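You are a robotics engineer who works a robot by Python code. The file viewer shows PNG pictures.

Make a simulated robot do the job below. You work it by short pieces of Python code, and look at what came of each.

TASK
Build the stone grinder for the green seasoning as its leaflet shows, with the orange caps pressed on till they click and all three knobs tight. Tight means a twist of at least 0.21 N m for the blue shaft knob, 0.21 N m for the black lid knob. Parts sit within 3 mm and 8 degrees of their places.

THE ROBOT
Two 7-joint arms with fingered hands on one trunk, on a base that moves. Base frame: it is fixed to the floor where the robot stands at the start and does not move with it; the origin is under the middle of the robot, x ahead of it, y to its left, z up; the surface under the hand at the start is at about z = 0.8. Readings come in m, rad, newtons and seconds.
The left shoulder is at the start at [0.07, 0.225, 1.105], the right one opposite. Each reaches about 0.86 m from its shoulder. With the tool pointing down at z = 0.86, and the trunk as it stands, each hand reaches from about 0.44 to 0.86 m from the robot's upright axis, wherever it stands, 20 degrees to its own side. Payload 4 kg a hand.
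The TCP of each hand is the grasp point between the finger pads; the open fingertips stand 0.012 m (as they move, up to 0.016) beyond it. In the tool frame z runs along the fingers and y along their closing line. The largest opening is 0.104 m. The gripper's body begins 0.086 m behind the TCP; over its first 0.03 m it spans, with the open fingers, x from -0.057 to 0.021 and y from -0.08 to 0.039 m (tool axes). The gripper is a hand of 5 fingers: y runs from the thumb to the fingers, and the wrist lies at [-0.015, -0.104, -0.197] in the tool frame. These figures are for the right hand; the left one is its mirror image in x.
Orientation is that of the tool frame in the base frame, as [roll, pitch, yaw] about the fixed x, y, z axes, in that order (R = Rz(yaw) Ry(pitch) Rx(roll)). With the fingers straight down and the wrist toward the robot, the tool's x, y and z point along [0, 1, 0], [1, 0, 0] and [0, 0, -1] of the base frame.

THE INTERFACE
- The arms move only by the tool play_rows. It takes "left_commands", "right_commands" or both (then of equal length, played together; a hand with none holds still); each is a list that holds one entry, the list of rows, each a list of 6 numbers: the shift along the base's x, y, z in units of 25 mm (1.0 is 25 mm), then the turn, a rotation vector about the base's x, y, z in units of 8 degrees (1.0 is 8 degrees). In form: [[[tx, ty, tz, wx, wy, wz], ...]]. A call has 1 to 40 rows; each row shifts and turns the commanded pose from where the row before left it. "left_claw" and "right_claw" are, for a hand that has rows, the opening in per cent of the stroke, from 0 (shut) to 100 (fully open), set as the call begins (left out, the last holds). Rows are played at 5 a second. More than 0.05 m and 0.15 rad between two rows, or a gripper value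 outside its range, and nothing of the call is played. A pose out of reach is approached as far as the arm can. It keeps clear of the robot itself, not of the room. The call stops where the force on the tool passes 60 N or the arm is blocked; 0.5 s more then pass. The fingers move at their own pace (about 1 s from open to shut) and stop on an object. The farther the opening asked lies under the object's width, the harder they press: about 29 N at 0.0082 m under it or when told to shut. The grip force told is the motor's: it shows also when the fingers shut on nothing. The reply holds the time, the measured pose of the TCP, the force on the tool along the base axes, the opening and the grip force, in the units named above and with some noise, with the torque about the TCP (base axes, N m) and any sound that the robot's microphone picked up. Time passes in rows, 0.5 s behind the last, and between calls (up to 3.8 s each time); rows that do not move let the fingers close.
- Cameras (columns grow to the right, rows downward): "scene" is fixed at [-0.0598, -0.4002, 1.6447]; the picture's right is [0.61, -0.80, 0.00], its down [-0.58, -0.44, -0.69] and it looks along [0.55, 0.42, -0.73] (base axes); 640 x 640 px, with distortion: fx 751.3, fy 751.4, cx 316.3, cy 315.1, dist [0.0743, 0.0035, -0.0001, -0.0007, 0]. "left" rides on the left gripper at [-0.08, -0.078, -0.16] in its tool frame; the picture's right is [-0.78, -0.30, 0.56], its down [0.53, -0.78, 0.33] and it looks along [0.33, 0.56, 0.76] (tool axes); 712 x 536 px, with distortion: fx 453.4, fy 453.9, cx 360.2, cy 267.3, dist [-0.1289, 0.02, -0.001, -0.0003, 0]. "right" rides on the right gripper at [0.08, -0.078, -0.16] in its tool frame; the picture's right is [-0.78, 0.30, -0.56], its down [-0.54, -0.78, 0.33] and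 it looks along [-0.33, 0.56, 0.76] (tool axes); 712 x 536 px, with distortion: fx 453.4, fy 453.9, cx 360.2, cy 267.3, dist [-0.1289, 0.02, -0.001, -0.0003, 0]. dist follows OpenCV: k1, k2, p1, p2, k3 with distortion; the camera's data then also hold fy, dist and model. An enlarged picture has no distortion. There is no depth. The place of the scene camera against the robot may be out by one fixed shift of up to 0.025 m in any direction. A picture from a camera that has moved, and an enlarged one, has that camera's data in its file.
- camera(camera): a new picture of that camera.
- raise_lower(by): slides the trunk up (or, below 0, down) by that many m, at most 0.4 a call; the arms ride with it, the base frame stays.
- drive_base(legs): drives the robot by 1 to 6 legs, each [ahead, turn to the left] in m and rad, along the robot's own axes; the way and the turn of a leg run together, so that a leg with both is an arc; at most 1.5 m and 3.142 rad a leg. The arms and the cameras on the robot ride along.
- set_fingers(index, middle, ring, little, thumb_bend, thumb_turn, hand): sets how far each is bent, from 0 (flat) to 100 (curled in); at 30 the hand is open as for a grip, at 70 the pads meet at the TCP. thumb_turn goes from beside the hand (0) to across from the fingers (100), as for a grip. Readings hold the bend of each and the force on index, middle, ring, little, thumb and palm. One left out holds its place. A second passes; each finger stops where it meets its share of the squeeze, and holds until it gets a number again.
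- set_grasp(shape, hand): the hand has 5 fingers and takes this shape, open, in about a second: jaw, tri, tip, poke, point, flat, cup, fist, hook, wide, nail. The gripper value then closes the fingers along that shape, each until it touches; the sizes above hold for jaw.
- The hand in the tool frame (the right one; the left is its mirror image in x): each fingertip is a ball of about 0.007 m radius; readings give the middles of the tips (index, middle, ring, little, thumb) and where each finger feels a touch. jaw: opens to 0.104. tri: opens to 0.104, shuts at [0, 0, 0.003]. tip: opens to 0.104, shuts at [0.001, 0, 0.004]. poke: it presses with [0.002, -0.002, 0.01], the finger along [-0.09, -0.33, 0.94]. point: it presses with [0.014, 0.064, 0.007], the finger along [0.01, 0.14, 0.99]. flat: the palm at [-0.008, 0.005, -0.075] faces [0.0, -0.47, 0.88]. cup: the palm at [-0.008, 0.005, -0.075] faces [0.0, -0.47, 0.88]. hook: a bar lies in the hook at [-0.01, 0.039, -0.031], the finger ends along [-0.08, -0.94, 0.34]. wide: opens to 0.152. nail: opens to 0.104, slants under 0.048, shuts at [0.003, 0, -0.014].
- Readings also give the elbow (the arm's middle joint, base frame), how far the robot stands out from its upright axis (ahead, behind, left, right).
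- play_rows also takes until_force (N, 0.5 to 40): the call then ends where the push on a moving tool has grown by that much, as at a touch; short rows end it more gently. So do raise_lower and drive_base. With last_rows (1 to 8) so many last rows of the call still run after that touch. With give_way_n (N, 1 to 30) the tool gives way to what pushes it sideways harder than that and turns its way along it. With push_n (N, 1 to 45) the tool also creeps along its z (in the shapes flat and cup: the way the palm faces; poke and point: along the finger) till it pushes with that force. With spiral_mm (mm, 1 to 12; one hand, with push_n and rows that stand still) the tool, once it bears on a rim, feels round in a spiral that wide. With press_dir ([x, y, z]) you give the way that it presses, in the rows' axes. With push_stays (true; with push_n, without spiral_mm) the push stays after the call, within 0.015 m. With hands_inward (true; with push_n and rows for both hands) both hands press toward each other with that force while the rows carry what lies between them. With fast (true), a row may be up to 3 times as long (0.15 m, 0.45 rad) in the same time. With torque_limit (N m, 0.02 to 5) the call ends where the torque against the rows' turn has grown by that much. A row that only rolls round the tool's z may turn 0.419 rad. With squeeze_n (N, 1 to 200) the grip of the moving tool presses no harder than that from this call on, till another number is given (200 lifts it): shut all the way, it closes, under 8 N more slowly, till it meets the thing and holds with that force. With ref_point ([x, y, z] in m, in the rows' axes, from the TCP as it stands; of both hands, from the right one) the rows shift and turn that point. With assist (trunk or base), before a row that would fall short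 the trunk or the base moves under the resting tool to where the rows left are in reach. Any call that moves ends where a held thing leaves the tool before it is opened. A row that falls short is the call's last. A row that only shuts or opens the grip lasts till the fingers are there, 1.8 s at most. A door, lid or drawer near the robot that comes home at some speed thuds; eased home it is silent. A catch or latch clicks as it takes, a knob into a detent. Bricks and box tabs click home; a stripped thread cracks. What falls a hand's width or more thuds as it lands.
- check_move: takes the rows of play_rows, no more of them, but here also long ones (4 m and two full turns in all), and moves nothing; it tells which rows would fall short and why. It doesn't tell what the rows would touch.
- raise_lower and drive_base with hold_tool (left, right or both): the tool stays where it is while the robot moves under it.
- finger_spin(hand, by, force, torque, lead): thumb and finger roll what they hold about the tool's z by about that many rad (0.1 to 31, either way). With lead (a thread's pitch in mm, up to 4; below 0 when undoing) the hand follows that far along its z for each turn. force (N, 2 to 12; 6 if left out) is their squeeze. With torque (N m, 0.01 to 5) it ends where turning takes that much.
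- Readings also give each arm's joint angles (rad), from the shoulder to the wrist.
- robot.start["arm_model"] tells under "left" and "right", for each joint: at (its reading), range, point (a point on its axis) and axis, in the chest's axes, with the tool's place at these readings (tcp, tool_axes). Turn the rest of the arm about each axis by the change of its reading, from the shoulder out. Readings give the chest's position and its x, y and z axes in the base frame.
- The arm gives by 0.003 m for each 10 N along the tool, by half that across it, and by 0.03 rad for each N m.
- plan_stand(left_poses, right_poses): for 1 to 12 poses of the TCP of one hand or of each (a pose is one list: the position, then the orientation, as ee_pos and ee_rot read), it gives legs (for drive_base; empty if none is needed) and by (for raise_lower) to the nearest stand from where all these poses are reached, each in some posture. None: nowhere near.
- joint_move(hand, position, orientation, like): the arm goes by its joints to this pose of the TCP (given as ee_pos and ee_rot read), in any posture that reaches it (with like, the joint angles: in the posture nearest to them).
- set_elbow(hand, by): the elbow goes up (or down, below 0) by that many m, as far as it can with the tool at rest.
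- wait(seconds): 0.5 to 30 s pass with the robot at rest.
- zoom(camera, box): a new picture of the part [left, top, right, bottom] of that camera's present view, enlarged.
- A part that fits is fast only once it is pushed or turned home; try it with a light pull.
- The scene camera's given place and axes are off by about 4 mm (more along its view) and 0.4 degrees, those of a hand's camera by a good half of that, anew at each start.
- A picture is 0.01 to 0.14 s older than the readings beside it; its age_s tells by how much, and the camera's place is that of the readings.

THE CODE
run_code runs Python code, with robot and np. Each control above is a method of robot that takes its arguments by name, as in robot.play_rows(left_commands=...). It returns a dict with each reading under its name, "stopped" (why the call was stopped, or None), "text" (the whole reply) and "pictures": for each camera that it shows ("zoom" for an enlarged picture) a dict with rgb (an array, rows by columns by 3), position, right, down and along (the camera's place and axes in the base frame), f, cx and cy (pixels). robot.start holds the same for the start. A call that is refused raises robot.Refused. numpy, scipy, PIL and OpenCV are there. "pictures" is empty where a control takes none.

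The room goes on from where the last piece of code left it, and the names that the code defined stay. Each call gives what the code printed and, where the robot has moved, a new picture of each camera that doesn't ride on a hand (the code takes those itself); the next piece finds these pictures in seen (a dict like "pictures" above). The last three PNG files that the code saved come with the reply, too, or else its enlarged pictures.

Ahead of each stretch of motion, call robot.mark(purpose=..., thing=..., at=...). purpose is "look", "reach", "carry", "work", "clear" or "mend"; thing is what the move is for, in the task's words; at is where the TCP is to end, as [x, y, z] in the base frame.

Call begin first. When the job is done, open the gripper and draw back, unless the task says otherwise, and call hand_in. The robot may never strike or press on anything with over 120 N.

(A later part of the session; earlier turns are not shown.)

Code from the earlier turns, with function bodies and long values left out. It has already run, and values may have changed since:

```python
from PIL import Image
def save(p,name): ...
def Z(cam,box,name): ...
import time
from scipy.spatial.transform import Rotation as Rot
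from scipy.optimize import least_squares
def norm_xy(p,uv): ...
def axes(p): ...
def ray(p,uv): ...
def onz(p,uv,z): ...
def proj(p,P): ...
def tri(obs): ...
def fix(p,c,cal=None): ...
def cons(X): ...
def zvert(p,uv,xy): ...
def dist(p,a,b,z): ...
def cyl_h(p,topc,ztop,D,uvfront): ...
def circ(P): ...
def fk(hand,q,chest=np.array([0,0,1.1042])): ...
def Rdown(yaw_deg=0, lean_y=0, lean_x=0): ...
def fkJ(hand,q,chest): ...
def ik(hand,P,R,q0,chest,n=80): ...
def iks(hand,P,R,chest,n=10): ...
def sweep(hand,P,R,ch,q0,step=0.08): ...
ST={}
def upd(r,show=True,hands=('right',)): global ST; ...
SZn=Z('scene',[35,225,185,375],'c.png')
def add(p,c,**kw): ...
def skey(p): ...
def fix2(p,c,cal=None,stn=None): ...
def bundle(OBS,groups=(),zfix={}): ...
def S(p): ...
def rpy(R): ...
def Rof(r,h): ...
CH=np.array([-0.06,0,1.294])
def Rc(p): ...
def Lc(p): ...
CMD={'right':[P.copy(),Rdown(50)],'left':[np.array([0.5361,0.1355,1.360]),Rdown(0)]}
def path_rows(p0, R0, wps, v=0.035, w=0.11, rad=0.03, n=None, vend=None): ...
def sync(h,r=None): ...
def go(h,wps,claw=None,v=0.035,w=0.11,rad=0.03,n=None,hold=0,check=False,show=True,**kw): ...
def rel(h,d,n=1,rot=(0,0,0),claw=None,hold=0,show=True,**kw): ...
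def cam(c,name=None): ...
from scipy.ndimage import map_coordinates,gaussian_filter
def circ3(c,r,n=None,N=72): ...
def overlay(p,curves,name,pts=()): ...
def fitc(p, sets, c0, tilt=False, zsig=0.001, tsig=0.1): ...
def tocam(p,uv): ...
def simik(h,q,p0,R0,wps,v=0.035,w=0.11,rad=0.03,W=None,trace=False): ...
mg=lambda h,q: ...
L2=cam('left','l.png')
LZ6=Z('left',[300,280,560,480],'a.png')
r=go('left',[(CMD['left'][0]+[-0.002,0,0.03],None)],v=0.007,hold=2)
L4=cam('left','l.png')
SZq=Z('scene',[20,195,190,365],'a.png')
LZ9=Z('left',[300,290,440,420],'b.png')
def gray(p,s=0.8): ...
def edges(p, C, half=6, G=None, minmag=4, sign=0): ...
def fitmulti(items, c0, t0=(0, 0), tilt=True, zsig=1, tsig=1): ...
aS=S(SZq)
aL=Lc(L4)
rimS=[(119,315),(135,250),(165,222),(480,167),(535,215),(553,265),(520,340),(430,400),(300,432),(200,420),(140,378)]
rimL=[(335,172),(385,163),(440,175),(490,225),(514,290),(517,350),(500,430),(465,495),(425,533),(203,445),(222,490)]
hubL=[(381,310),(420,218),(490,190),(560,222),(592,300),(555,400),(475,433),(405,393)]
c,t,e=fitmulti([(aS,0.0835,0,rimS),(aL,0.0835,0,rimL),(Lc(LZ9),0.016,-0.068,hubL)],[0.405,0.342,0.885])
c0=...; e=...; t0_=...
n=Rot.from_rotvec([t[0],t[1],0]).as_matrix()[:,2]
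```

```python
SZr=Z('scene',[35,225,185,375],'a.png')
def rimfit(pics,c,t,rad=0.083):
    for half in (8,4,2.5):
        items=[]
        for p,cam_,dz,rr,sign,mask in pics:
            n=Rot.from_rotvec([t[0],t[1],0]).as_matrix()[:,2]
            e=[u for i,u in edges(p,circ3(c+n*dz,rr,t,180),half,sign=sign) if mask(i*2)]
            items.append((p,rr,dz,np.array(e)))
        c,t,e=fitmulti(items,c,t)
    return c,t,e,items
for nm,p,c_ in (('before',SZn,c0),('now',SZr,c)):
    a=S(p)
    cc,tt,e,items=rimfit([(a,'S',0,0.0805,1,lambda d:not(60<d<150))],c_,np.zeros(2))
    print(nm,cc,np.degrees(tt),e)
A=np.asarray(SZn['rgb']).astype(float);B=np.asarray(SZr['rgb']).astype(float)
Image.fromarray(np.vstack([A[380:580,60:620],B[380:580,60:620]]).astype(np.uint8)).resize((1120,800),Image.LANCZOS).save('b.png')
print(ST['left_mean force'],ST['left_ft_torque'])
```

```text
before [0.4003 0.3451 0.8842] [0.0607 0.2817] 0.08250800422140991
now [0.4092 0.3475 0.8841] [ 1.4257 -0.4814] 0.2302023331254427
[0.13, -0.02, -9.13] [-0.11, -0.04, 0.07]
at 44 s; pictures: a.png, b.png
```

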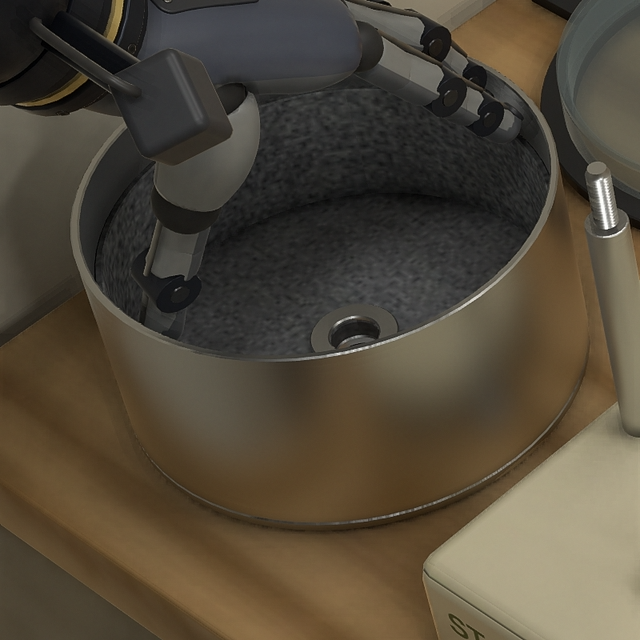

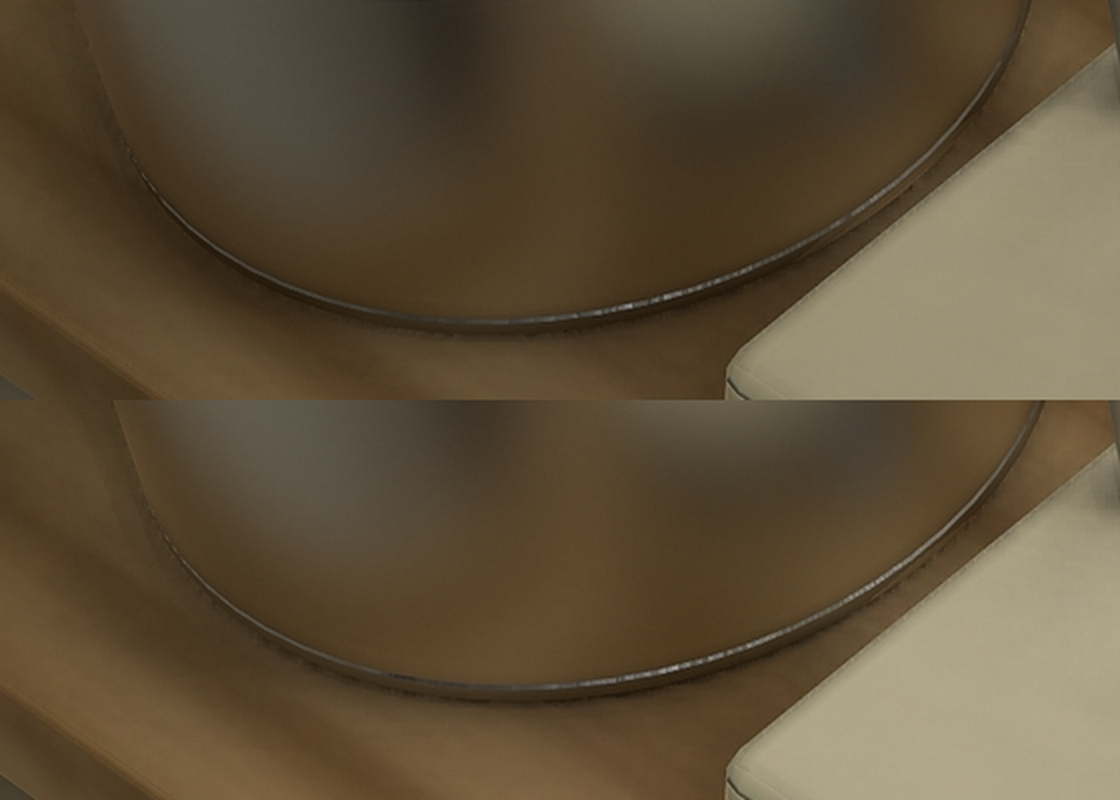

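```python
def spheres(h,open_=0.0):
    s=[((0,-0.008-open_,0.003),.008),((0,-0.024-open_,-0.012),.012),((0,-0.043-open_*.6,-0.045),.015),((0,-0.055,-0.085),.025),((0,-0.06,-0.12),.025)]
    for x in (0.008,-0.012,-0.03,-0.045):
        for t in (0,.33,.66,1): s.append(((x,0.03-0.1*t,-0.082-0.07*t),.016))
    s+=[((-0.015,-0.08,-0.16),.04),((-0.015,-0.104,-0.197),.043),((0.083,-0.083,-0.168),.027),((0.05,-0.09,-0.175),.012)]
    C=np.array([c for c,_ in s],float); 
    if h=='left': C[:,0]*=-1
    return C,np.array([r for _,r in s])
def segd(C,a,b):
    a=np.array(a,float);b=np.array(b,float); t=np.clip((C-a)@(b-a)/((b-a)@(b-a)),0,1); return np.linalg.norm(C-a-t[:,None]*(b-a),axis=1)
def body(h,P,R,q=None,open_=0):
    C,r=spheres(h,open_); C=C@R.T+P
    if q is not None:
        pts=fk(h,q,CH)[2]; F=np.array([pts[5]+(pts[3]-pts[5])*t for t in np.linspace(0.15,1,6)]); C=np.r_[C,F]; r=np.r_[r,np.linspace(.042,.06,6)]
    return C,r
def clear(C,r):
    d={'wall':np.min(0.46-C[:,1]-r)}
    for k,y in (('pL',0.1996),('pR',-0.0047)): d[k]=np.min(segd(C,(0.4145,y,0.85),(0.4145,y,0.9665))-r-0.007)
    return {k:round(float(v),3) for k,v in d.items()}
def rimpose(h,c,th,phi,lx,zg):
    # thumb outside; phi leans the wrist toward the robot
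    P=np.r_[np.array(c[:2])+0.0803*np.array([np.cos(np.radians(th)),np.sin(np.radians(th))]),zg]
    R=Rdown(th-180)@Rot.from_euler('x',lx,degrees=True).as_matrix()@Rot.from_euler('y',(phi if h=='left' else -phi),degrees=True).as_matrix()
    return P,R
DRc=np.array([0.408,0.3455])
for th,phi,lx in [(135,35,0),(130,42,0),(125,45,8),(125,45,-8),(125,55,0),(120,55,8),(120,55,-8)]:
    P_,R_=rimpose('left',DRc,th,phi,lx,0.862); sw=sweep('left',P_,R_,CH,np.array(ST['left_joint angles']))
    s=[x for x in sw if 0.28<x[2][1]<0.385]
    if not s: print('L',th,phi,lx,'none',len(sw));continue
    q,m,el=max(s,key=lambda x:x[1]); print('L',th,phi,lx,(P_+R_@[0.015,-0.104,-0.197]).round(3),q.round(2),round(m,2),el.round(2),clear(*body('left',P_,R_,q,0.012)))
for th,phi,lx in [(-100,30,0),(-90,35,0),(-90,45,0),(-85,45,0),(-80,50,0),(-80,60,0),(-75,60,0)]:
    P_,R_=rimpose('right',DRc,th,phi,lx,0.862); sw=sweep('right',P_,R_,CH,np.array([1.0,0.0,-1.2,1.2,1.0,-1.0,0]))
    if not sw: print('R',th,phi,lx,'none');continue
    q,m,el=max(sw,key=lambda x:x[1]); print('R',th,phi,lx,(P_+R_@[-0.015,-0.104,-0.197]).round(3),q.round(2),round(m,2),el.round(2),clear(*body('right',P_,R_,q,0.012)))
```

```text
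L 135 35 0 [0.206 0.405 1.032] [-0.46  0.47  0.31  2.02  0.74 -0.81 -1.11] 0.49 [-0.1   0.38  1.02] {'wall': 0.012, 'pL': 0.141, 'pR': 0.334}
L 130 42 0 [0.197 0.409 1.018] [-0.5   0.48  0.3   2.    0.81 -0.67 -1.3 ] 0.52 [-0.11  0.38  1.03] {'wall': 0.008, 'pL': 0.146, 'pR': 0.337}
L 125 45 8 [0.209 0.405 1.025] [-0.44  0.45  0.31  2.    0.74 -0.79 -1.44] 0.51 [-0.1   0.37  1.02] {'wall': 0.012, 'pL': 0.144, 'pR': 0.336}
L 125 45 -8 [0.185 0.439 0.996] [-0.52  0.47  0.36  1.89  1.27 -0.59 -1.74] 0.62 [-0.12  0.38  1.03] {'wall': -0.022, 'pL': 0.159, 'pR': 0.35}
L 125 55 0 [0.177 0.409 0.987] [-0.52  0.37  0.34  1.94  1.04 -0.51 -1.81] 0.57 [-0.13  0.35  1.02] {'wall': 0.008, 'pL': 0.151, 'pR': 0.34}
L 120 55 8 [0.193 0.413 1.001] [-0.5   0.46  0.3   1.95  0.92 -0.58 -1.75] 0.57 [-0.11  0.38  1.03] {'wall': 0.004, 'pL': 0.148, 'pR': 0.342}
L 120 55 -8 [0.175 0.443 0.972] [-0.47  0.33  0.44  1.83 -1.65  0.64  0.93] 0.68 [-0.12  0.34  1.01] {'wall': -0.026, 'pL': 0.163, 'pR': 0.353}
R -100 30 0 [0.292 0.179 1.04 ] [ 0.83 -0.24 -1.56  1.18  0.23 -0.88  0.13] 0.16 [ 0.24 -0.13  1.08] {'wall': 0.14, 'pL': 0.027, 'pR': 0.122}
R -90 35 0 [0.307 0.161 1.032] [ 0.83 -0.2  -1.55  1.19  0.28 -0.75 -0.08] 0.2 [ 0.25 -0.14  1.08] {'wall': 0.149, 'pL': 0.013, 'pR': 0.108}
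R -90 45 0 [0.279 0.161 1.012] [ 0.76 -0.19 -1.57  1.21 -0.03 -0.76 -0.  ] 0.21 [ 0.23 -0.14  1.06] {'wall': 0.149, 'pL': 0.014, 'pR': 0.119}
R -85 45 0 [0.296 0.151 1.012] [ 0.78 -0.17 -1.56  1.21  0.07 -0.67 -0.12] 0.23 [ 0.24 -0.15  1.07] {'wall': 0.151, 'pL': 0.008, 'pR': 0.108}
R -80 50 0 [0.301 0.139 1.   ] [ 0.77 -0.14 -1.55  1.2   0.02 -0.57 -0.19] 0.26 [ 0.23 -0.16  1.06] {'wall': 0.154, 'pL': -0.001, 'pR': 0.1}
R -80 60 0 [0.279 0.136 0.973] [ 0.71 -0.14 -1.59  1.19 -0.37 -0.55  0.03] 0.27 [ 0.22 -0.16  1.05] {'wall': 0.156, 'pL': 0.003, 'pR': 0.111}
R -75 60 0 [0.298 0.125 0.973] [ 0.73 -0.11 -1.57  1.17 -0.27 -0.43 -0.09] 0.29 [ 0.23 -0.17  1.05] {'wall': 0.16, 'pL': -0.008, 'pR': 0.095}
at 44 s; pictures: none, as the robot has not moved
```

```python
t0=time.time()
res=[]
for th in (-90,-80,-70,-60,-50,-40):
  for phi in (0,15,30,45,60):
    for lx in (0,12,24):
        P_,R_=rimpose('right',DRc,th,phi,lx,0.862); cl=clear(*body('right',P_,R_,None,0.010))
        if cl['pL']<0.008: continue
        q,e,m=ik('right',P_,R_,np.array([0.85,-0.2,-1.5,1.1,0.3,-0.8,-0.1]),CH,40)
        if e<0.001 and m>0.03: print('R',th,phi,lx,q.round(2),round(m,2),cl['pL'])
for th in (130,125,120,115,110):
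  for phi in (30,45,60):
    for lx in (12,24):
        P_,R_=rimpose('left',DRc,th,phi,lx,0.862); cl=clear(*body('left',P_,R_,None,0.010))
        if cl['wall']>0.006: print('L',th,phi,lx,cl['wall'],(P_+R_@[0.015,-0.104,-0.197]).round(3))
print(time.time()-t0)
print([onz(Lc(L4),u,0.8) for u in [(212,85),(222,170)]],[onz(Lc(L2),u,0.8) for u in [(262,120),(280,200),(322,335)]])
```

```text
R -90 30 0 [ 0.83 -0.21 -1.49  1.16  0.41 -0.76 -0.2 ] 0.19 0.011
R -90 30 12 [ 0.88 -0.33 -1.51  1.02  0.48 -0.94 -0.28] 0.07 0.017
R -90 45 0 [ 0.72 -0.19 -1.51  1.21 -0.04 -0.76 -0.06] 0.21 0.016
R -90 45 12 [ 0.77 -0.3  -1.53  1.12  0.09 -0.93 -0.23] 0.1 0.018
R -90 60 0 [ 0.6  -0.2  -1.53  1.18 -0.51 -0.74  0.07] 0.2 0.017
R -90 60 12 [ 0.65 -0.27 -1.55  1.14 -0.31 -0.88 -0.17] 0.13 0.019
R -90 60 24 [ 0.68 -0.37 -1.56  1.04 -0.19 -1.01 -0.37] 0.03 0.022
R -80 45 24 [ 0.84 -0.36 -1.55  1.    0.29 -0.95 -0.55] 0.04 0.013
R -80 60 24 [ 0.73 -0.29 -1.57  1.1  -0.06 -0.86 -0.52] 0.11 0.013
L 130 30 12 0.015 [0.249 0.402 1.058]
L 130 30 24 0.024 [0.276 0.369 1.067]
L 130 45 12 0.022 [0.212 0.378 1.03 ]
L 130 45 24 0.025 [0.236 0.35  1.041]
L 130 60 12 0.023 [0.181 0.362 0.993]
L 130 60 24 0.026 [0.2   0.34  1.006]
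L 125 30 24 0.018 [0.279 0.381 1.067]
L 125 45 12 0.016 [0.216 0.395 1.03 ]
L 125 45 24 0.019 [0.237 0.365 1.041]
L 125 60 12 0.016 [0.183 0.382 0.993]
L 125 60 24 0.019 [0.2   0.358 1.006]
L 120 30 24 0.013 [0.283 0.392 1.067]
L 120 45 24 0.013 [0.239 0.38  1.041]
L 120 60 12 0.01 [0.187 0.402 0.993]
L 120 60 24 0.013 [0.202 0.376 1.006]
L 115 30 24 0.008 [0.287 0.403 1.067]
L 115 45 24 0.008 [0.243 0.395 1.041]
L 115 60 24 0.008 [0.205 0.394 1.006]
1.680727481842041
[array([0.8396, 0.4512, 0.8   ]), array([0.6846, 0.4569, 0.8   ])] [array([0.8543, 0.4553, 0.8   ]), array([0.7001, 0.4606, 0.8   ]), array([0.5161, 0.4556, 0.8   ])]
at 44 s; pictures: none, as the robot has not moved
```

```python
print('tab',[onz(Lc(L4),u,0.803) for u in [(565,241),(590,275),(598,219)]])
DRt=np.array([0.388,0.334])
def carry_poses(P_,R_,c0,c1,rot,dz,n=12):
    out=[]
    for s in np.linspace(0,1,n+1)[1:]:
        Rz=Rot.from_euler('z',rot*s,degrees=True).as_matrix(); c=np.r_[c0+(c1-c0)*s,0]
        out.append((c+Rz@(P_-np.r_[c0,0])+[0,0,dz*min(1,3*s)],Rz@R_))
    return out
SHc=np.array([0.4146,0.0976])
for h,cands,qi in (('left',[(116,45,18),(116,50,22),(118,40,20),(118,55,16)],np.array([-0.44,0.45,0.31,2.0,0.74,-0.79,-1.44])),('right',[(-75,45,0),(-75,35,0),(-72,50,8),(-70,45,12),(-78,30,0)],np.array([0.8,-0.17,-1.5,1.2,0.1,-0.7,-0.1]))):
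  for th,phi,lx in cands:
    P_,R_=rimpose(h,DRt,th,phi,lx,0.862); sw=sweep(h,P_,R_,CH,qi)
    if h=='left': q,m,el=min(sw,key=lambda x:abs(x[2][1]-0.36))
    else: q,m,el=max(sw,key=lambda x:x[1])
    print(h,th,phi,lx,q.round(2),round(m,2),el.round(2),clear(*body(h,P_,R_,q,0.010)))
    for rot in (18,):
        wp=carry_poses(P_,R_,DRt,SHc,rot,0.025)
        tr=simik(h,q,P_,R_,wp,trace=True)
        Pe,Re=wp[-1]; Pe=Pe+[0,0,0.064-0.025]
        print('      carry: margin %.2f elbow y %.2f..%.2f'%(min(mg(h,t[0]) for t in tr),min(t[1][1] for t in tr),max(t[1][1] for t in tr)),tr[-1][0].round(2),tr[-1][1].round(2),'seated',clear(*body(h,Pe,Re,None,0.010)),'wrist',(Pe+Re@[0,-0.104,-0.197]).round(2))
```

```text
tab [array([0.4256, 0.2384, 0.803 ]), array([0.4028, 0.2379, 0.803 ]), array([0.4262, 0.2188, 0.803 ])]
left 116 45 18 [-0.41  0.41  0.32  2.04  0.7  -0.97 -1.63] 0.48 [-0.09  0.36  1.01] {'wall': 0.019, 'pL': 0.134, 'pR': 0.331}
      carry: margin 0.08 elbow y 0.12..0.35 [-0.33 -0.32 -0.24  2.14 -0.52 -1.1  -1.15] [-0.07  0.12  0.99] seated {'wall': 0.277, 'pL': 0.058, 'pR': 0.085} wrist [0.22 0.1  1.09]
left 116 50 22 [-0.44  0.39  0.3   2.05  0.61 -0.9  -1.67] 0.46 [-0.1   0.36  1.01] {'wall': 0.02, 'pL': 0.129, 'pR': 0.325}
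      carry: margin 0.00 elbow y 0.09..0.35 [-0.37 -0.4  -0.23  2.11 -0.64 -1.01 -1.24] [-0.08  0.09  1.  ] seated {'wall': 0.278, 'pL': 0.058, 'pR': 0.08} wrist [0.22 0.09 1.08]
left 118 40 20 [-0.36  0.41  0.3   2.05  0.61 -1.1  -1.5 ] 0.46 [-0.08  0.36  1.01] {'wall': 0.021, 'pL': 0.13, 'pR': 0.329}
      carry: margin 0.19 elbow y 0.15..0.36 [-0.23 -0.21 -0.31  2.13 -0.51 -1.31 -0.98] [-0.04  0.15  0.98] seated {'wall': 0.28, 'pL': 0.061, 'pR': 0.081} wrist [0.24 0.09 1.1 ]
left 118 55 16 [-0.53  0.41  0.3   2.03  0.72 -0.69 -1.72] 0.48 [-0.12  0.36  1.02] {'wall': 0.021, 'pL': 0.136, 'pR': 0.33}
      carry: margin 0.00 elbow y 0.09..0.35 [-0.46 -0.4  -0.23  2.11 -0.66 -0.79 -1.2 ] [-0.11  0.09  1.02] seated {'wall': 0.28, 'pL': 0.061, 'pR': 0.084} wrist [0.2  0.09 1.06]
right -75 45 0 [ 0.81 -0.09 -1.57  1.27  0.29 -0.55 -0.36] 0.31 [ 0.25 -0.18  1.07] {'wall': 0.165, 'pL': 0.002, 'pR': 0.09}
      carry: margin 0.25 elbow y -0.33..-0.19 [ 1.49  0.37 -2.32  1.56  0.89  0.2  -0.53] [ 0.32 -0.33  1.26] seated {'wall': 0.403, 'pL': 0.143, 'pR': 0.014} wrist [ 0.4  -0.13  1.07]
right -75 35 0 [ 0.9  -0.12 -1.57  1.21  0.64 -0.59 -0.51] 0.28 [ 0.26 -0.17  1.09] {'wall': 0.161, 'pL': -0.004, 'pR': 0.084}
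      carry: margin 0.32 elbow y -0.36..-0.18 [ 1.09  0.49 -1.61  1.5   1.77 -0.56 -1.69] [ 0.28 -0.36  1.15] seated {'wall': 0.394, 'pL': 0.137, 'pR': 0.019} wrist [ 0.42 -0.12  1.09]
right -72 50 8 [ 0.82 -0.12 -1.58  1.25  0.24 -0.61 -0.48] 0.28 [ 0.25 -0.17  1.07] {'wall': 0.157, 'pL': -0.001, 'pR': 0.098}
      carry: margin 0.32 elbow y -0.34..-0.18 [ 1.43  0.41 -2.22  1.59  0.9   0.07 -0.76] [ 0.31 -0.34  1.24] seated {'wall': 0.397, 'pL': 0.136, 'pR': 0.011} wrist [ 0.39 -0.13  1.07]
right -70 45 12 [ 0.88 -0.16 -1.59  1.2   0.45 -0.68 -0.61] 0.24 [ 0.26 -0.15  1.09] {'wall': 0.149, 'pL': -0.005, 'pR': 0.1}
      carry: margin 0.27 elbow y -0.36..-0.16 [ 1.25  0.47 -1.88  1.58  1.55 -0.33 -1.59] [ 0.3  -0.36  1.19] seated {'wall': 0.388, 'pL': 0.126, 'pR': 0.011} wrist [ 0.4  -0.11  1.08]
right -78 30 0 [ 0.91 -0.14 -1.55  1.19  0.71 -0.65 -0.48] 0.27 [ 0.27 -0.16  1.09] {'wall': 0.16, 'pL': -0.0, 'pR': 0.088}
      carry: margin 0.30 elbow y -0.36..-0.17 [ 1.05  0.48 -1.54  1.5   1.65 -0.65 -1.52] [ 0.27 -0.36  1.15] seated {'wall': 0.391, 'pL': 0.135, 'pR': 0.024} wrist [ 0.42 -0.11  1.1 ]
at 44 s; pictures: none, as the robot has not moved
```

```python
def rows_between(poses):
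    return [np.r_[(b[0]-a[0])/0.025,Rot.from_matrix(b[1]@a[1].T).as_rotvec()/np.radians(8)].tolist() for a,b in zip(poses[:-1],poses[1:])]
def plan2(DRt,Lp,Rp,rot,verbose=True):
    PL,RL=rimpose('left',DRt,*Lp,0.862); PR,RR=rimpose('right',DRt,*Rp,0.862)
    up=np.array([0,0,1.])
    Lw=[tuple(CMD['left']),(np.r_[DRt+[-0.013,-0.012],0.925],Rdown(0)),(PL+0.06*up,RL),(PL,RL)]+carry_poses(PL,RL,DRt,SHc,rot,0.025,6)
    Rw=[tuple(CMD['right']),(np.array([0.33,0.10,1.02]),RR),(PR+[-0.01,0,0.07],RR),(PR,RR)]+carry_poses(PR,RR,DRt,SHc,rot,0.025,6)
    print(Lp,Rp,rot,'L',clear(*body('left',PL,RL,None,0.010)),'R',clear(*body('right',PR,RR,None,0.010)))
    print('   seated L',clear(*body('left',Lw[-1][0]+0.04*up,Lw[-1][1],None,0.010)),'R',clear(*body('right',Rw[-1][0]+0.04*up,Rw[-1][1],None,0.010)))
    for h,w in (('left',Lw),('right',Rw)):
        q=np.array(ST[h+'_joint angles']); s=''
        for a_,b_ in zip(w[:-1],w[1:]):
            q,el=simik(h,q,a_[0],a_[1],[b_]); s+=' %.2f(%.2f)'%(el[1],mg(h,q))
        print('   ',h,s,q.round(2))
    print('   ',robot.check_move(left_commands=[rows_between(Lw)],right_commands=[rows_between(Rw)])['text'].split('left fingertips')[0])
    return Lw,Rw
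Lw,Rw=plan2(np.array([0.374,0.338]),(118,35,22),(-74,38,0),15)
Lw,Rw=plan2(np.array([0.374,0.338]),(122,30,20),(-74,38,0),15)
Lw,Rw=plan2(DRc,(123,45,16),(-88,42,0),-17.5)
sw=sweep('left',*Lw[-1],CH,np.array([-0.23,-0.21,-0.31,2.13,-0.51,-1.31,-0.98]));print([(x[2].round(2).tolist(),round(x[1],2)) for x in sw[::8]])
```

```text
(118, 35, 22) (-74, 38, 0) 15 L {'wall': 0.018, 'pL': 0.137, 'pR': 0.334} R {'wall': 0.158, 'pL': 0.01, 'pR': 0.126}
   seated L {'wall': 0.276, 'pL': 0.057, 'pR': 0.082} R {'wall': 0.397, 'pL': 0.139, 'pR': 0.02}
    left  0.31(0.30) 0.47(0.32) 0.45(0.45) 0.43(0.36) 0.40(0.29) 0.37(0.28) 0.33(0.29) 0.30(0.33) 0.26(0.39) [-0.03  0.13 -0.49  2.12 -0.25 -1.56 -0.67]
    right  -0.31(0.33) -0.16(0.27) -0.16(0.26) -0.20(0.39) -0.24(0.51) -0.28(0.62) -0.31(0.72) -0.34(0.81) -0.36(0.89) [ 0.81  0.49 -1.24  1.55  1.45 -0.72 -1.63]
    every row is in reach

(122, 30, 20) (-74, 38, 0) 15 L {'wall': 0.021, 'pL': 0.14, 'pR': 0.332} R {'wall': 0.158, 'pL': 0.01, 'pR': 0.126}
   seated L {'wall': 0.281, 'pL': 0.063, 'pR': 0.08} R {'wall': 0.397, 'pL': 0.139, 'pR': 0.02}
    left  0.31(0.30) 0.46(0.33) 0.44(0.45) 0.42(0.37) 0.40(0.30) 0.37(0.29) 0.33(0.30) 0.30(0.34) 0.26(0.40) [-0.01  0.14 -0.48  2.12 -0.2  -1.6  -0.55]
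    right  -0.31(0.33) -0.16(0.27) -0.16(0.26) -0.20(0.39) -0.24(0.51) -0.28(0.62) -0.31(0.72) -0.34(0.81) -0.36(0.89) [ 0.81  0.49 -1.24  1.55  1.45 -0.72 -1.63]
    every row is in reach

(123, 45, 16) (-88, 42, 0) -17.5 L {'wall': 0.014, 'pL': 0.137, 'pR': 0.333} R {'wall': 0.15, 'pL': 0.014, 'pR': 0.158}
   seated L {'wall': 0.22, 'pL': 0.01, 'pR': 0.108} R {'wall': 0.379, 'pL': 0.13, 'pR': 0.01}
    left  0.32(0.41) 0.46(0.35) 0.44(0.50) 0.43(0.42) 0.42(0.36) 0.41(0.34) 0.39(0.33) 0.37(0.34) 0.35(0.36) [-0.12  0.41 -0.38  2.15  0.2  -1.09 -1.11]
    right  -0.28(0.29) -0.14(0.21) -0.14(0.19) -0.17(0.31) -0.21(0.41) -0.24(0.51) -0.27(0.61) -0.30(0.63) -0.34(0.55) [ 0.39  0.4  -1.16  1.97 -0.09 -1.01 -0.2 ]
    every row is in reach

[([-0.01, 0.34, 0.98], np.float64(0.36)), ([-0.04, 0.22, 0.97], np.float64(0.36)), ([-0.03, 0.1, 0.99], np.float64(0.01)), ([0.03, 0.42, 1.02], np.float64(0.36)), ([0.09, 0.46, 1.08], np.float64(0.36)), ([0.14, 0.48, 1.13], np.float64(0.36)), ([0.19, 0.48, 1.18], np.float64(0.36)), ([0.24, 0.45, 1.24], np.float64(0.3))]
at 44 s; pictures: scene
```

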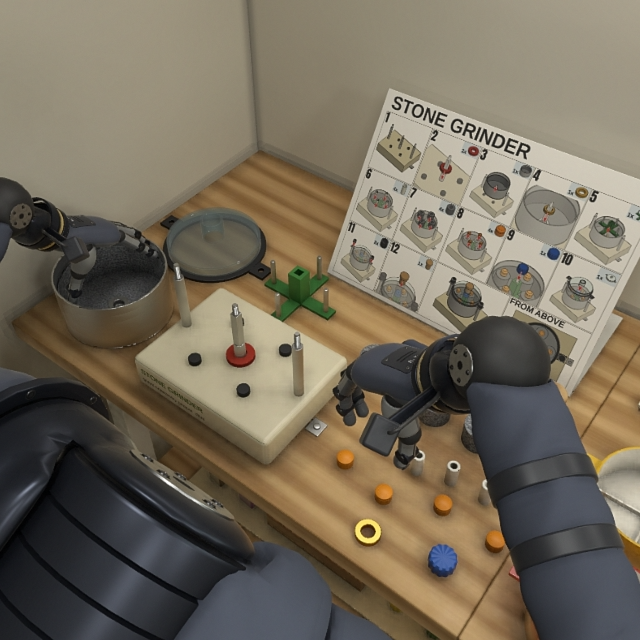

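```python
robot.mark(purpose='mend',thing='drum',at=[0.359,0.325,0.867])
r=go('left',[(CMD['left'][0]+[-0.035,-0.008,-0.006],None)],v=0.008)
robot.mark(purpose='mend',thing='drum',at=[0.33,0.405,0.92])
r=rel('left',[0,0,0],n=2,claw=24,show=False)
r=go('left',[(CMD['left'][0]+[0,0.005,0.06],None)],v=0.025)
L5=cam('left','l.png');SZs=Z('scene',[15,225,175,385],'a.png')
```

```text
t 45.7 stopped: None
 left pos [0.3602, 0.324, 0.8715] rot [3.141, -0.005, 1.567] F [3.9, 1.3, 2.0] T [0.03, 0.28, -0.04] w 0.1231 gf 17.4 ff [2.4, 6.7, 6.9, 0.1, 18.1, 0.0] q [-0.21  0.21  0.26  2.1   0.34 -1.29 -0.11] elbow [-0.0419, 0.3019, 0.9748]
 {'left_touch': [[-0.0149, 0.0886, -0.0071], [0.0091, 0.0907, -0.0032], [0.0336, 0.0904, -0.009], None, [0.0154, -0.0635, -0.0012]], "left joints allow a turn about the tool's z of": [3.84, -0.698]}
t 48.9 stopped: None
 left pos [0.3596, 0.3301, 0.9262] rot [-3.141, -0.003, 1.569] F [0.4, 0.4, 0.3] T [0.0, 0.0, 0.01] w 0.0261 gf 0.0 ff [0.1, 0.1, 0.0, 0.0, 0.0, 0.0] q [-0.15  0.27  0.29  2.22  0.39 -1.47 -0.06] elbow [-0.016, 0.3176, 0.9799]
 {"left joints allow a turn about the tool's z of": [3.84, -1.047]}
at 49 s; pictures: scene, l.png, a.png
```

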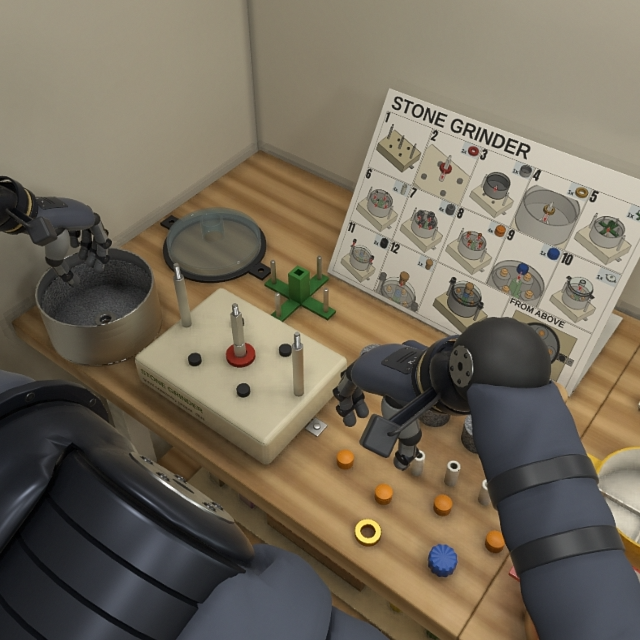

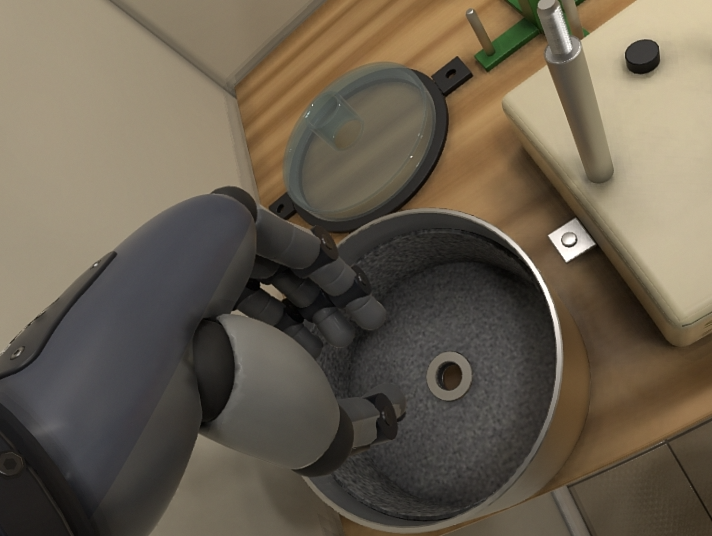

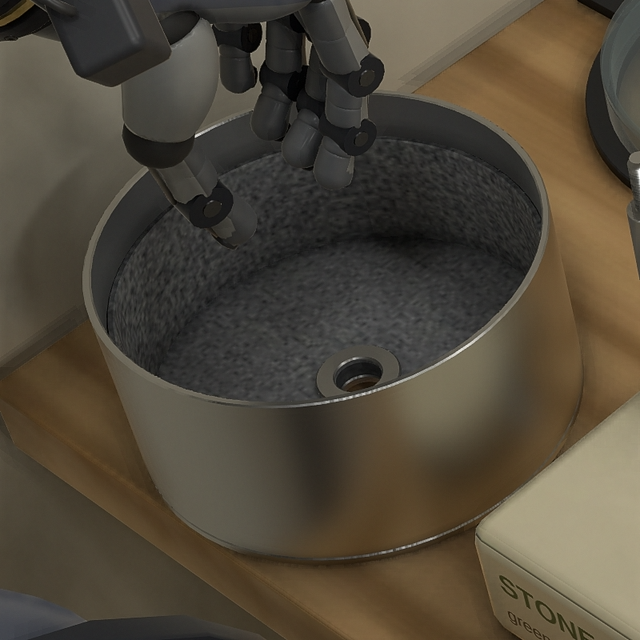

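```python
LZ10=Z('left',[390,325,510,425],'b.png')
a=S(SZs)
cc,tt,e,items=rimfit([(a,'S',0,0.0805,1,lambda d:not(40<d<120))],np.array([0.376,0.339,0.8842]),np.zeros(2));print(cc,np.degrees(tt),e)
it=[(a,0.0805,0,items[0][3])]
cS,_,e=fitmulti(it,[cc[0],cc[1],0.8842],tilt=False,zsig=1e-6);print('scene',cS,e)
aL=Lc(L5); ed=[u for i,u in edges(aL,circ3(cS,0.0805,None,180),2.5,sign=1) if not(30<i*2<130)]
cL,_,e=fitmulti([(aL,0.0805,0,np.array(ed))],cS,tilt=False,zsig=1e-6);print('left',cL,e,onz(aL,(449,376),0.817))
overlay(a,[circ3(cS,0.0805),circ3(cS,0.083)],'a.png')
DRn=(cS[:2]+cL[:2])/2
Lp=(119,33,21);Rp_=(-75,38,4)
PL,RL=rimpose('left',DRn,*Lp,0.863);PR,RR=rimpose('right',DRn,*Rp_,0.863)
print(DRn,PL,PR,clear(*body('left',PL,RL,None,0.010)),clear(*body('right',PR,RR,None,0.010)))
PLpre=PL+[0,0,0.05]
sw=sweep('left',PLpre,RL,CH,np.array([-0.36,0.41,0.3,2.05,0.61,-1.1,-1.5]));qLp,m,el=min(sw,key=lambda x:abs(x[2][1]-0.37));print(qLp,m,el)
q0=np.array(ST['left_joint angles'])
for t in np.linspace(0,1,7):
    qq=q0+(qLp-q0)*t;p,r_,pts=fk('left',qq,CH);print(p,pts[3],clear(*body('left',p,r_,qq,0.01)))
wp=carry_poses(PL,RL,DRn,SHc,16,0.025)
tr=simik('left',qLp,PLpre,RL,[(PL,RL)]+wp,trace=True);print([round(t[1][1],2) for t in tr],min(mg('left',t[0]) for t in tr))
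```

```text
[0.3751 0.3409 0.8813] [ 0.9494 -0.1742] 0.13771097224130058
scene [0.3733 0.3379 0.8842] 0.3741837863848532
left [0.3733 0.3374 0.8842] 0.13789679061512047 [0.3716 0.3362 0.817 ]
[0.3733 0.3376] [0.3344 0.4079 0.863 ] [0.3941 0.2601 0.863 ] {'wall': 0.019, 'pL': 0.138, 'pR': 0.334} {'wall': 0.153, 'pL': 0.014, 'pR': 0.142}
[-0.2898  0.4417  0.3732  2.1726  0.6456 -1.4112 -1.3736] 0.34062242875859994 [-0.0567  0.3727  1.0058]
[0.3604 0.3291 0.9258] [-0.018   0.3176  0.9779] {'wall': 0.07, 'pL': 0.107, 'pR': 0.279}
[0.352  0.3431 0.9201] [-0.025   0.327   0.9815] {'wall': 0.063, 'pL': 0.106, 'pR': 0.292}
[0.3452 0.3573 0.916 ] [-0.0318  0.3364  0.9856] {'wall': 0.057, 'pL': 0.108, 'pR': 0.305}
[0.3401 0.3713 0.9133] [-0.0385  0.3456  0.99  ] {'wall': 0.048, 'pL': 0.113, 'pR': 0.309}
[0.3366 0.3846 0.912 ] [-0.0448  0.3548  0.9949] {'wall': 0.04, 'pL': 0.122, 'pR': 0.315}
[0.3348 0.3969 0.912 ] [-0.0509  0.3638  1.0002] {'wall': 0.031, 'pL': 0.134, 'pR': 0.323}
[0.3344 0.4079 0.913 ] [-0.0567  0.3727  1.0058] {'wall': 0.019, 'pL': 0.14, 'pR': 0.334}
[np.float64(0.37), np.float64(0.36), np.float64(0.35), np.float64(0.33), np.float64(0.31), np.float64(0.29), np.float64(0.27), np.float64(0.24), np.float64(0.22), np.float64(0.2), np.float64(0.18), np.float64(0.18)] 0.2785359203576666
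at 49 s; pictures: b.png, a.png
```

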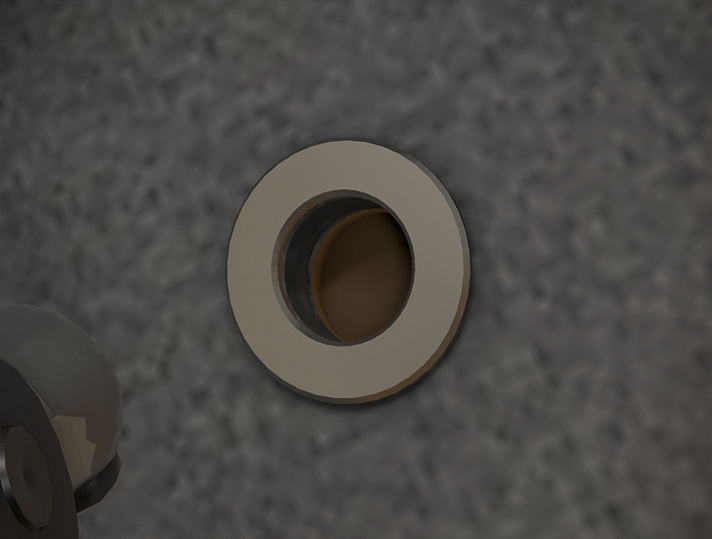

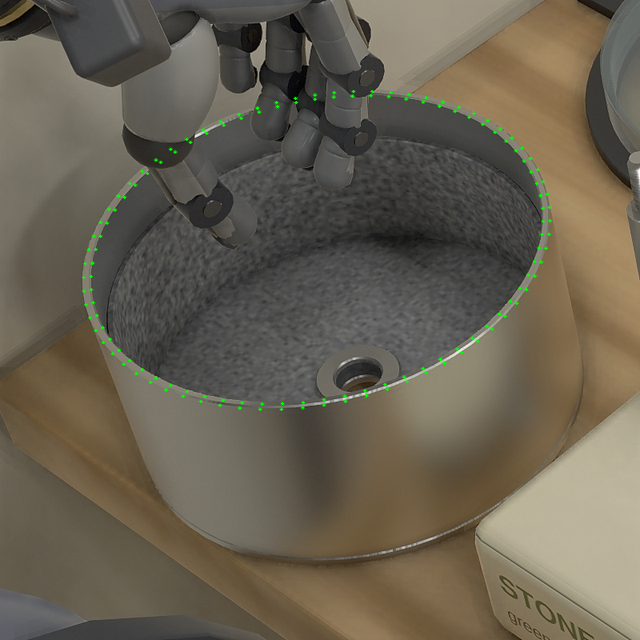

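```python
robot.mark(purpose='reach',thing='drum',at=PL.round(3).tolist())
r=upd(robot.joint_move(hand='left',position=PLpre.tolist(),orientation=rpy(RL),like=qLp.tolist()),hands=('left',)); CMD['left']=[PLpre.copy(),RL]
def clear(C,r):
    d={'wall':np.min(0.46-C[:,1]-r)}
    for k,y,zt_ in (('pL',0.1996,0.9665),('pR',-0.0047,0.9665),('sh',0.0976,0.953)): d[k]=np.min(segd(C,(0.4145,y,0.85),(0.4145,y,zt_))-r-0.007)
    return {k:round(float(v),3) for k,v in d.items()}
def pathcheck(h,wps,other=None,open_=0.01,**kw):
    tr=simik(h,ST[h+'_joint angles'],*CMD[h],wps,trace=True,**kw); best={}
    for q,el,e in tr:
        p,R_,_=fk(h,q,CH); C,rr=body(h,p,R_,q,open_); d=clear(C,rr); d['margin']=round(mg(h,q),2); d['err']=-round(e,4)
        if other is not None: d['other']=round(float((np.linalg.norm(C[:,None]-other[0][None],axis=2)-rr[:,None]-other[1][None]).min()),3)
        for k,v in d.items(): best[k]=min(best.get(k,9),float(v))
    return best,tr[-1][0].round(2),tr[-1][1].round(3),len(tr)
LB=body('left',PL,RL,np.array(r['left_joint angles']),0.01)
wR=[(np.array([0.335,0.08,1.02]),Rot.from_rotvec(0.6*Rot.from_matrix(RR@Rdown(75).T).as_rotvec()).as_matrix()@Rdown(75)),(PR+[-0.025,-0.005,0.10],RR),(PR+[0,0,0.05],RR)]
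print(pathcheck('right',wR,LB));print(go('right',wR,check=True))
L6=cam('left','l.png');SZs=Z('scene',[0,200,180,380],'a.png')
```

```text
t 50.9 stopped: None
 left pos [0.3349, 0.408, 0.9132] rot [-2.71, -0.537, 0.272] F [0.2, 0.1, 0.2] T [0.01, -0.01, 0.01] w 0.0261 gf 0.1 ff [0.0, 0.1, 0.0, 0.0, 0.0, 0.1] q [-0.29  0.44  0.37  2.17  0.65 -1.41 -1.38] elbow [-0.0556, 0.3696, 1.0066]
({'wall': 0.153, 'pL': 0.014, 'pR': 0.08, 'sh': 0.069, 'margin': 0.24, 'err': -0.0003, 'other': 0.048}, array([ 0.76, -0.14, -1.34,  1.38,  0.46, -0.88, -0.64]), array([ 0.237, -0.159,  1.064]), 17)
every row is in reach
right fingertips at the last pose, as now bent (base frame): [[0.38, 0.29, 0.902], [0.393, 0.294, 0.912], [0.381, 0.253, 0.972], [0.385, 0.254, 0.984], [0.405, 0.225, 0.913]]
at 51 s; pictures: scene, l.png, a.png
```

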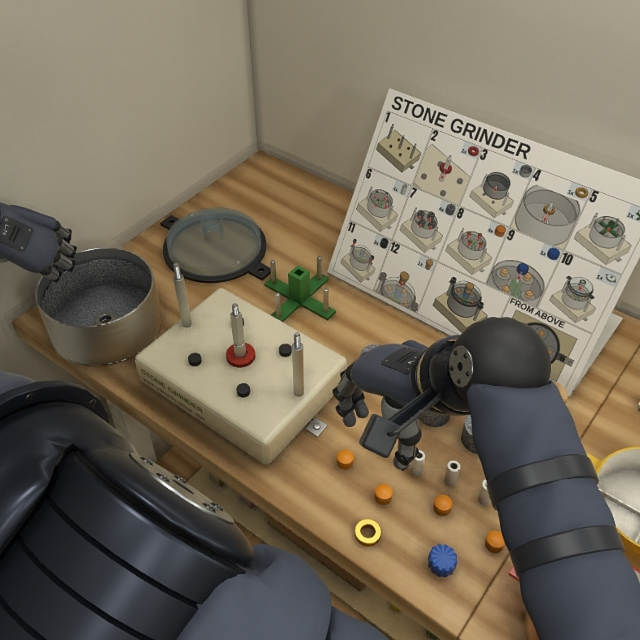

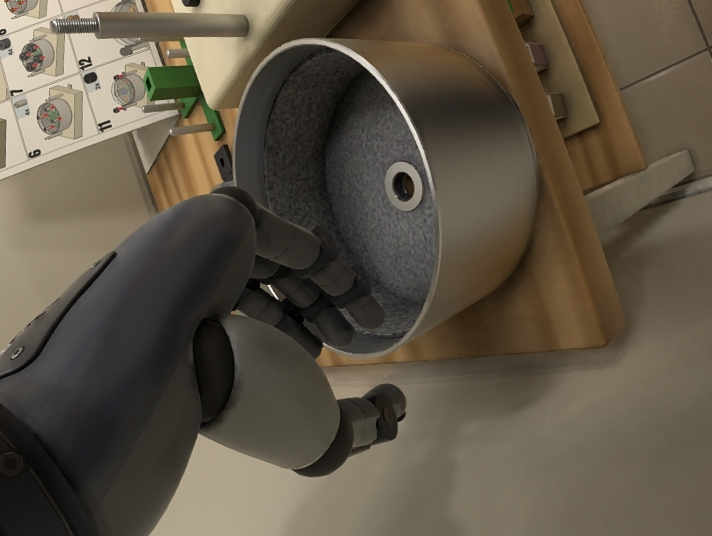

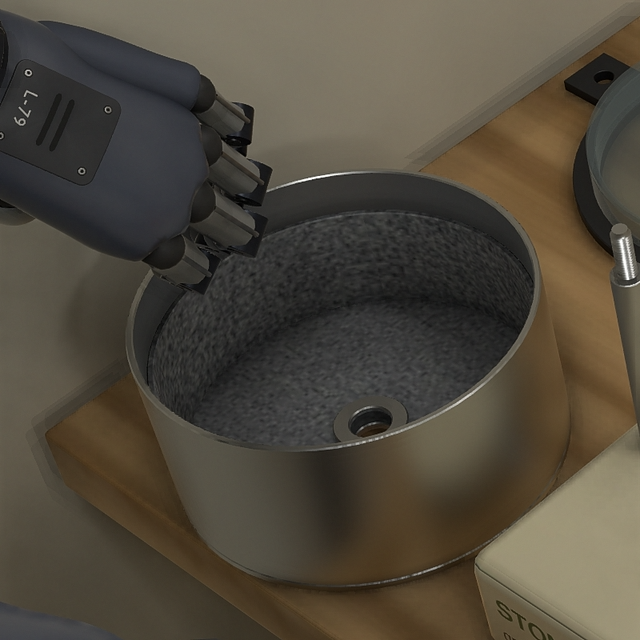

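```python
robot.mark(purpose='reach',thing='drum',at=PR.round(3).tolist())
r=upd(robot.set_grasp(shape='jaw',hand='right'),False)
r=go('right',wR,claw=22,squeeze_n=200)
print(r['right_fingertips'])
R9=cam('right','r.png');L7=cam('left','l.png');SZs=Z('scene',[0,170,240,410],'a.png')
```

```text
t 55.7 stopped: None
 right pos [0.3933, 0.2596, 0.9125] rot [-3.051, 0.657, -2.823] F [0.6, -0.2, 0.4] T [0.01, 0.01, 0.01] w 0.0232 gf 0.0 ff [0.1, 0.1, 0.0, 0.0, 0.1, 0.0] q [ 0.95 -0.12 -1.55  1.38  0.54 -0.79 -0.41] elbow [0.275, -0.1685, 1.1076]
 {"right joints allow a turn about the tool's z of": [0.698, -0.698]}
[[0.0057, 0.0193, 0.0037], [-0.0108, 0.0183, 0.0041], [-0.0279, 0.0192, 0.0013], [-0.0431, 0.0199, -0.0117], [0.0003, -0.02, 0.0028]]
at 56 s; pictures: scene, r.png, l.png, a.png
```

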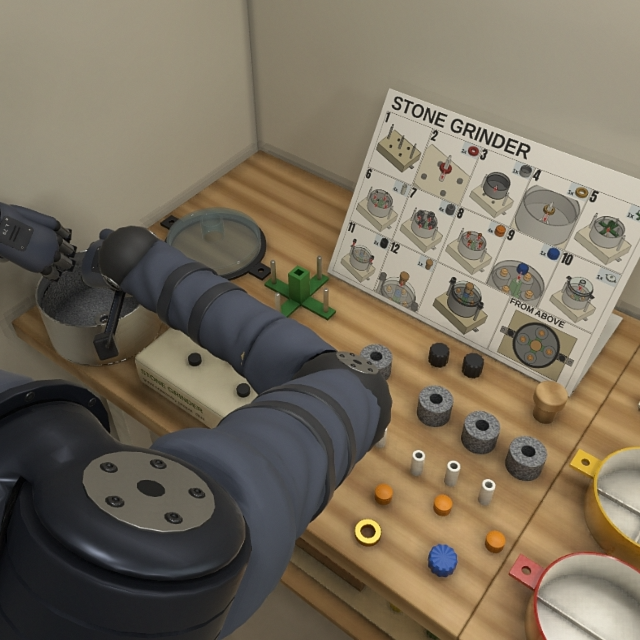

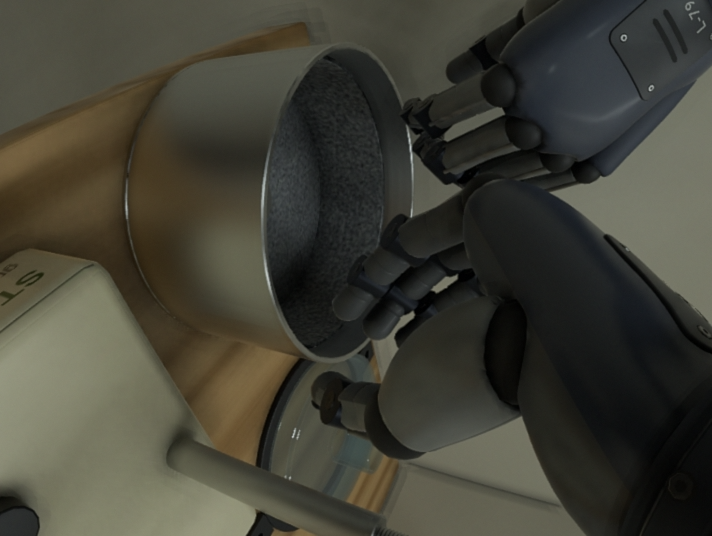

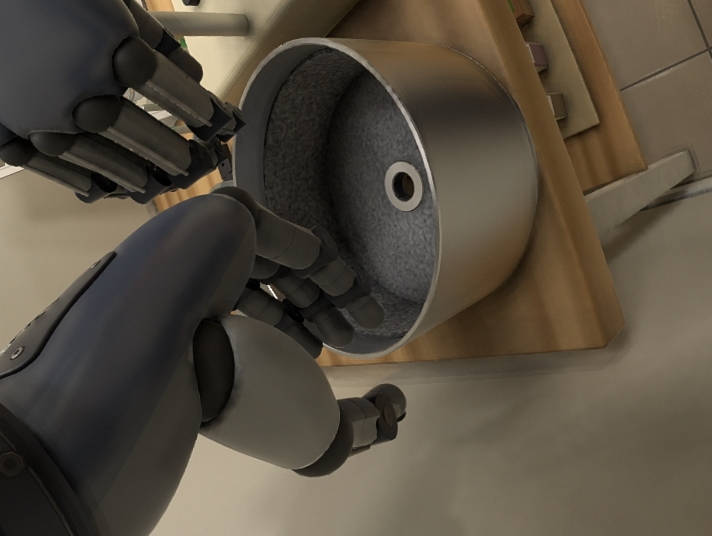

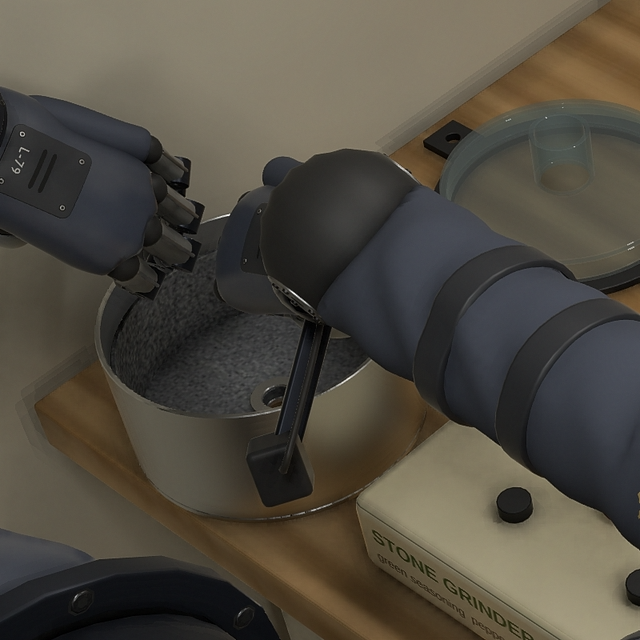

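```python
def both(rowsL,rowsR,clawL=None,clawR=None,show=True,**kw):
    a=dict(left_commands=[rowsL],right_commands=[rowsR])
    if clawL is not None: a['left_claw']=float(clawL)
    if clawR is not None: a['right_claw']=float(clawR)
    r=upd(robot.play_rows(**a,**kw),show,('left','right'))
    for h,rows in (('left',rowsL),('right',rowsR)):
        if r['stopped']: sync(h,r)
        else:
            for rw in rows: CMD[h]=[CMD[h][0]+np.array(rw[:3])*0.025,Rot.from_rotvec(np.array(rw[3:])*np.radians(8)).as_matrix()@CMD[h][1]]
    return r
def shift2(d,n,hold=0,**kw):
    rows=[np.r_[np.array(d)/n/0.025,0,0,0].tolist()]*n+[[0.]*6]*hold
    return both(rows,rows,**kw)
r=shift2([0,0,-0.051],10,until_force=4)
if not r['stopped']:
    r=shift2([0,0,0],5,clawL=0,clawR=0,squeeze_n=200)
    print(r['left_fingertips'],r['right_fingertips'])
R9=cam('right','r.png');L7=cam('left','l.png')
```

```text
t 58.2 stopped: None
 left pos [0.3335, 0.4083, 0.8617] rot [-2.712, -0.534, 0.277] F [0.3, 0.3, 0.9] T [-0.02, 0.01, -0.01] w 0.0261 gf 0.1 ff [0.1, 0.0, 0.0, 0.1, 0.1, 0.1] q [-0.33  0.4   0.32  2.06  0.6  -1.25 -1.44] elbow [-0.0667, 0.3585, 1.0058]
 right pos [0.3927, 0.2591, 0.8604] rot [-3.051, 0.657, -2.823] F [-0.6, 0.7, -0.1] T [0.02, 0.01, 0.01] w 0.0232 gf 0.1 ff [0.0, 0.0, 0.0, 0.1, 0.0, 0.0] q [ 0.87 -0.14 -1.59  1.25  0.49 -0.67 -0.43] elbow [0.2573, -0.1629, 1.0873]
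 {"left joints allow a turn about the tool's z of": [2.094, -0.873], "right joints allow a turn about the tool's z of": [0.524, -0.698]}
t 61.0 stopped: None
 left pos [0.334, 0.409, 0.8615] rot [-2.719, -0.536, 0.271] F [1.3, 1.1, -0.5] T [-0.13, -0.04, -0.27] w 0.0060 gf 28.9 ff [10.9, 9.7, 6.0, 0.0, 26.0, 0.0] q [-0.33  0.4   0.33  2.06  0.62 -1.25 -1.45] elbow [-0.0681, 0.3593, 1.0053]
 right pos [0.3931, 0.2587, 0.8608] rot [-3.049, 0.659, -2.819] F [0.8, -0.9, 1.2] T [-0.03, -0.01, 0.12] w 0.0009 gf 28.8 ff [14.3, 9.3, 3.7, 0.0, 27.8, 0.1] q [ 0.87 -0.14 -1.59  1.25  0.49 -0.67 -0.43] elbow [0.2598, -0.1592, 1.0854]
 {'left_mean force': [0.26, -0.62, 0.19], 'left_touch': [[-0.0073, 0.0074, 0.0035], [0.0067, 0.0064, 0.0086], [0.0305, 0.0077, 0.0067], None, [-0.002, -0.0013, 0.0006]], 'right_mean force': [0.11, -0.26, 0.49], 'right_touch': [[0.0075, 0.0039, 0.0044], [-0.0125, 0.0036, 0.0045], [-0.0276, 0.0048, 0.0012], None, [-0.0002, -0.0024, 0.0035]], "left joints allow a turn about the tool's z of": [2.094, -0.873], "right joints allow a turn about the tool's z of": [0.524, -0.698]}
[[-0.0062, 0.011, 0.0027], [0.0104, 0.0101, 0.0039], [0.0277, 0.0091, 0.0004], [0.043, 0.0083, -0.0122], [-0.0018, -0.0051, 0.0014]] [[0.0074, 0.008, 0.0036], [-0.012, 0.0077, 0.004], [-0.0273, 0.0103, 0.0001], [-0.0427, 0.0052, -0.0115], [0.0006, -0.0069, 0.0028]]
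at 61 s; pictures: scene, r.png, l.png
```

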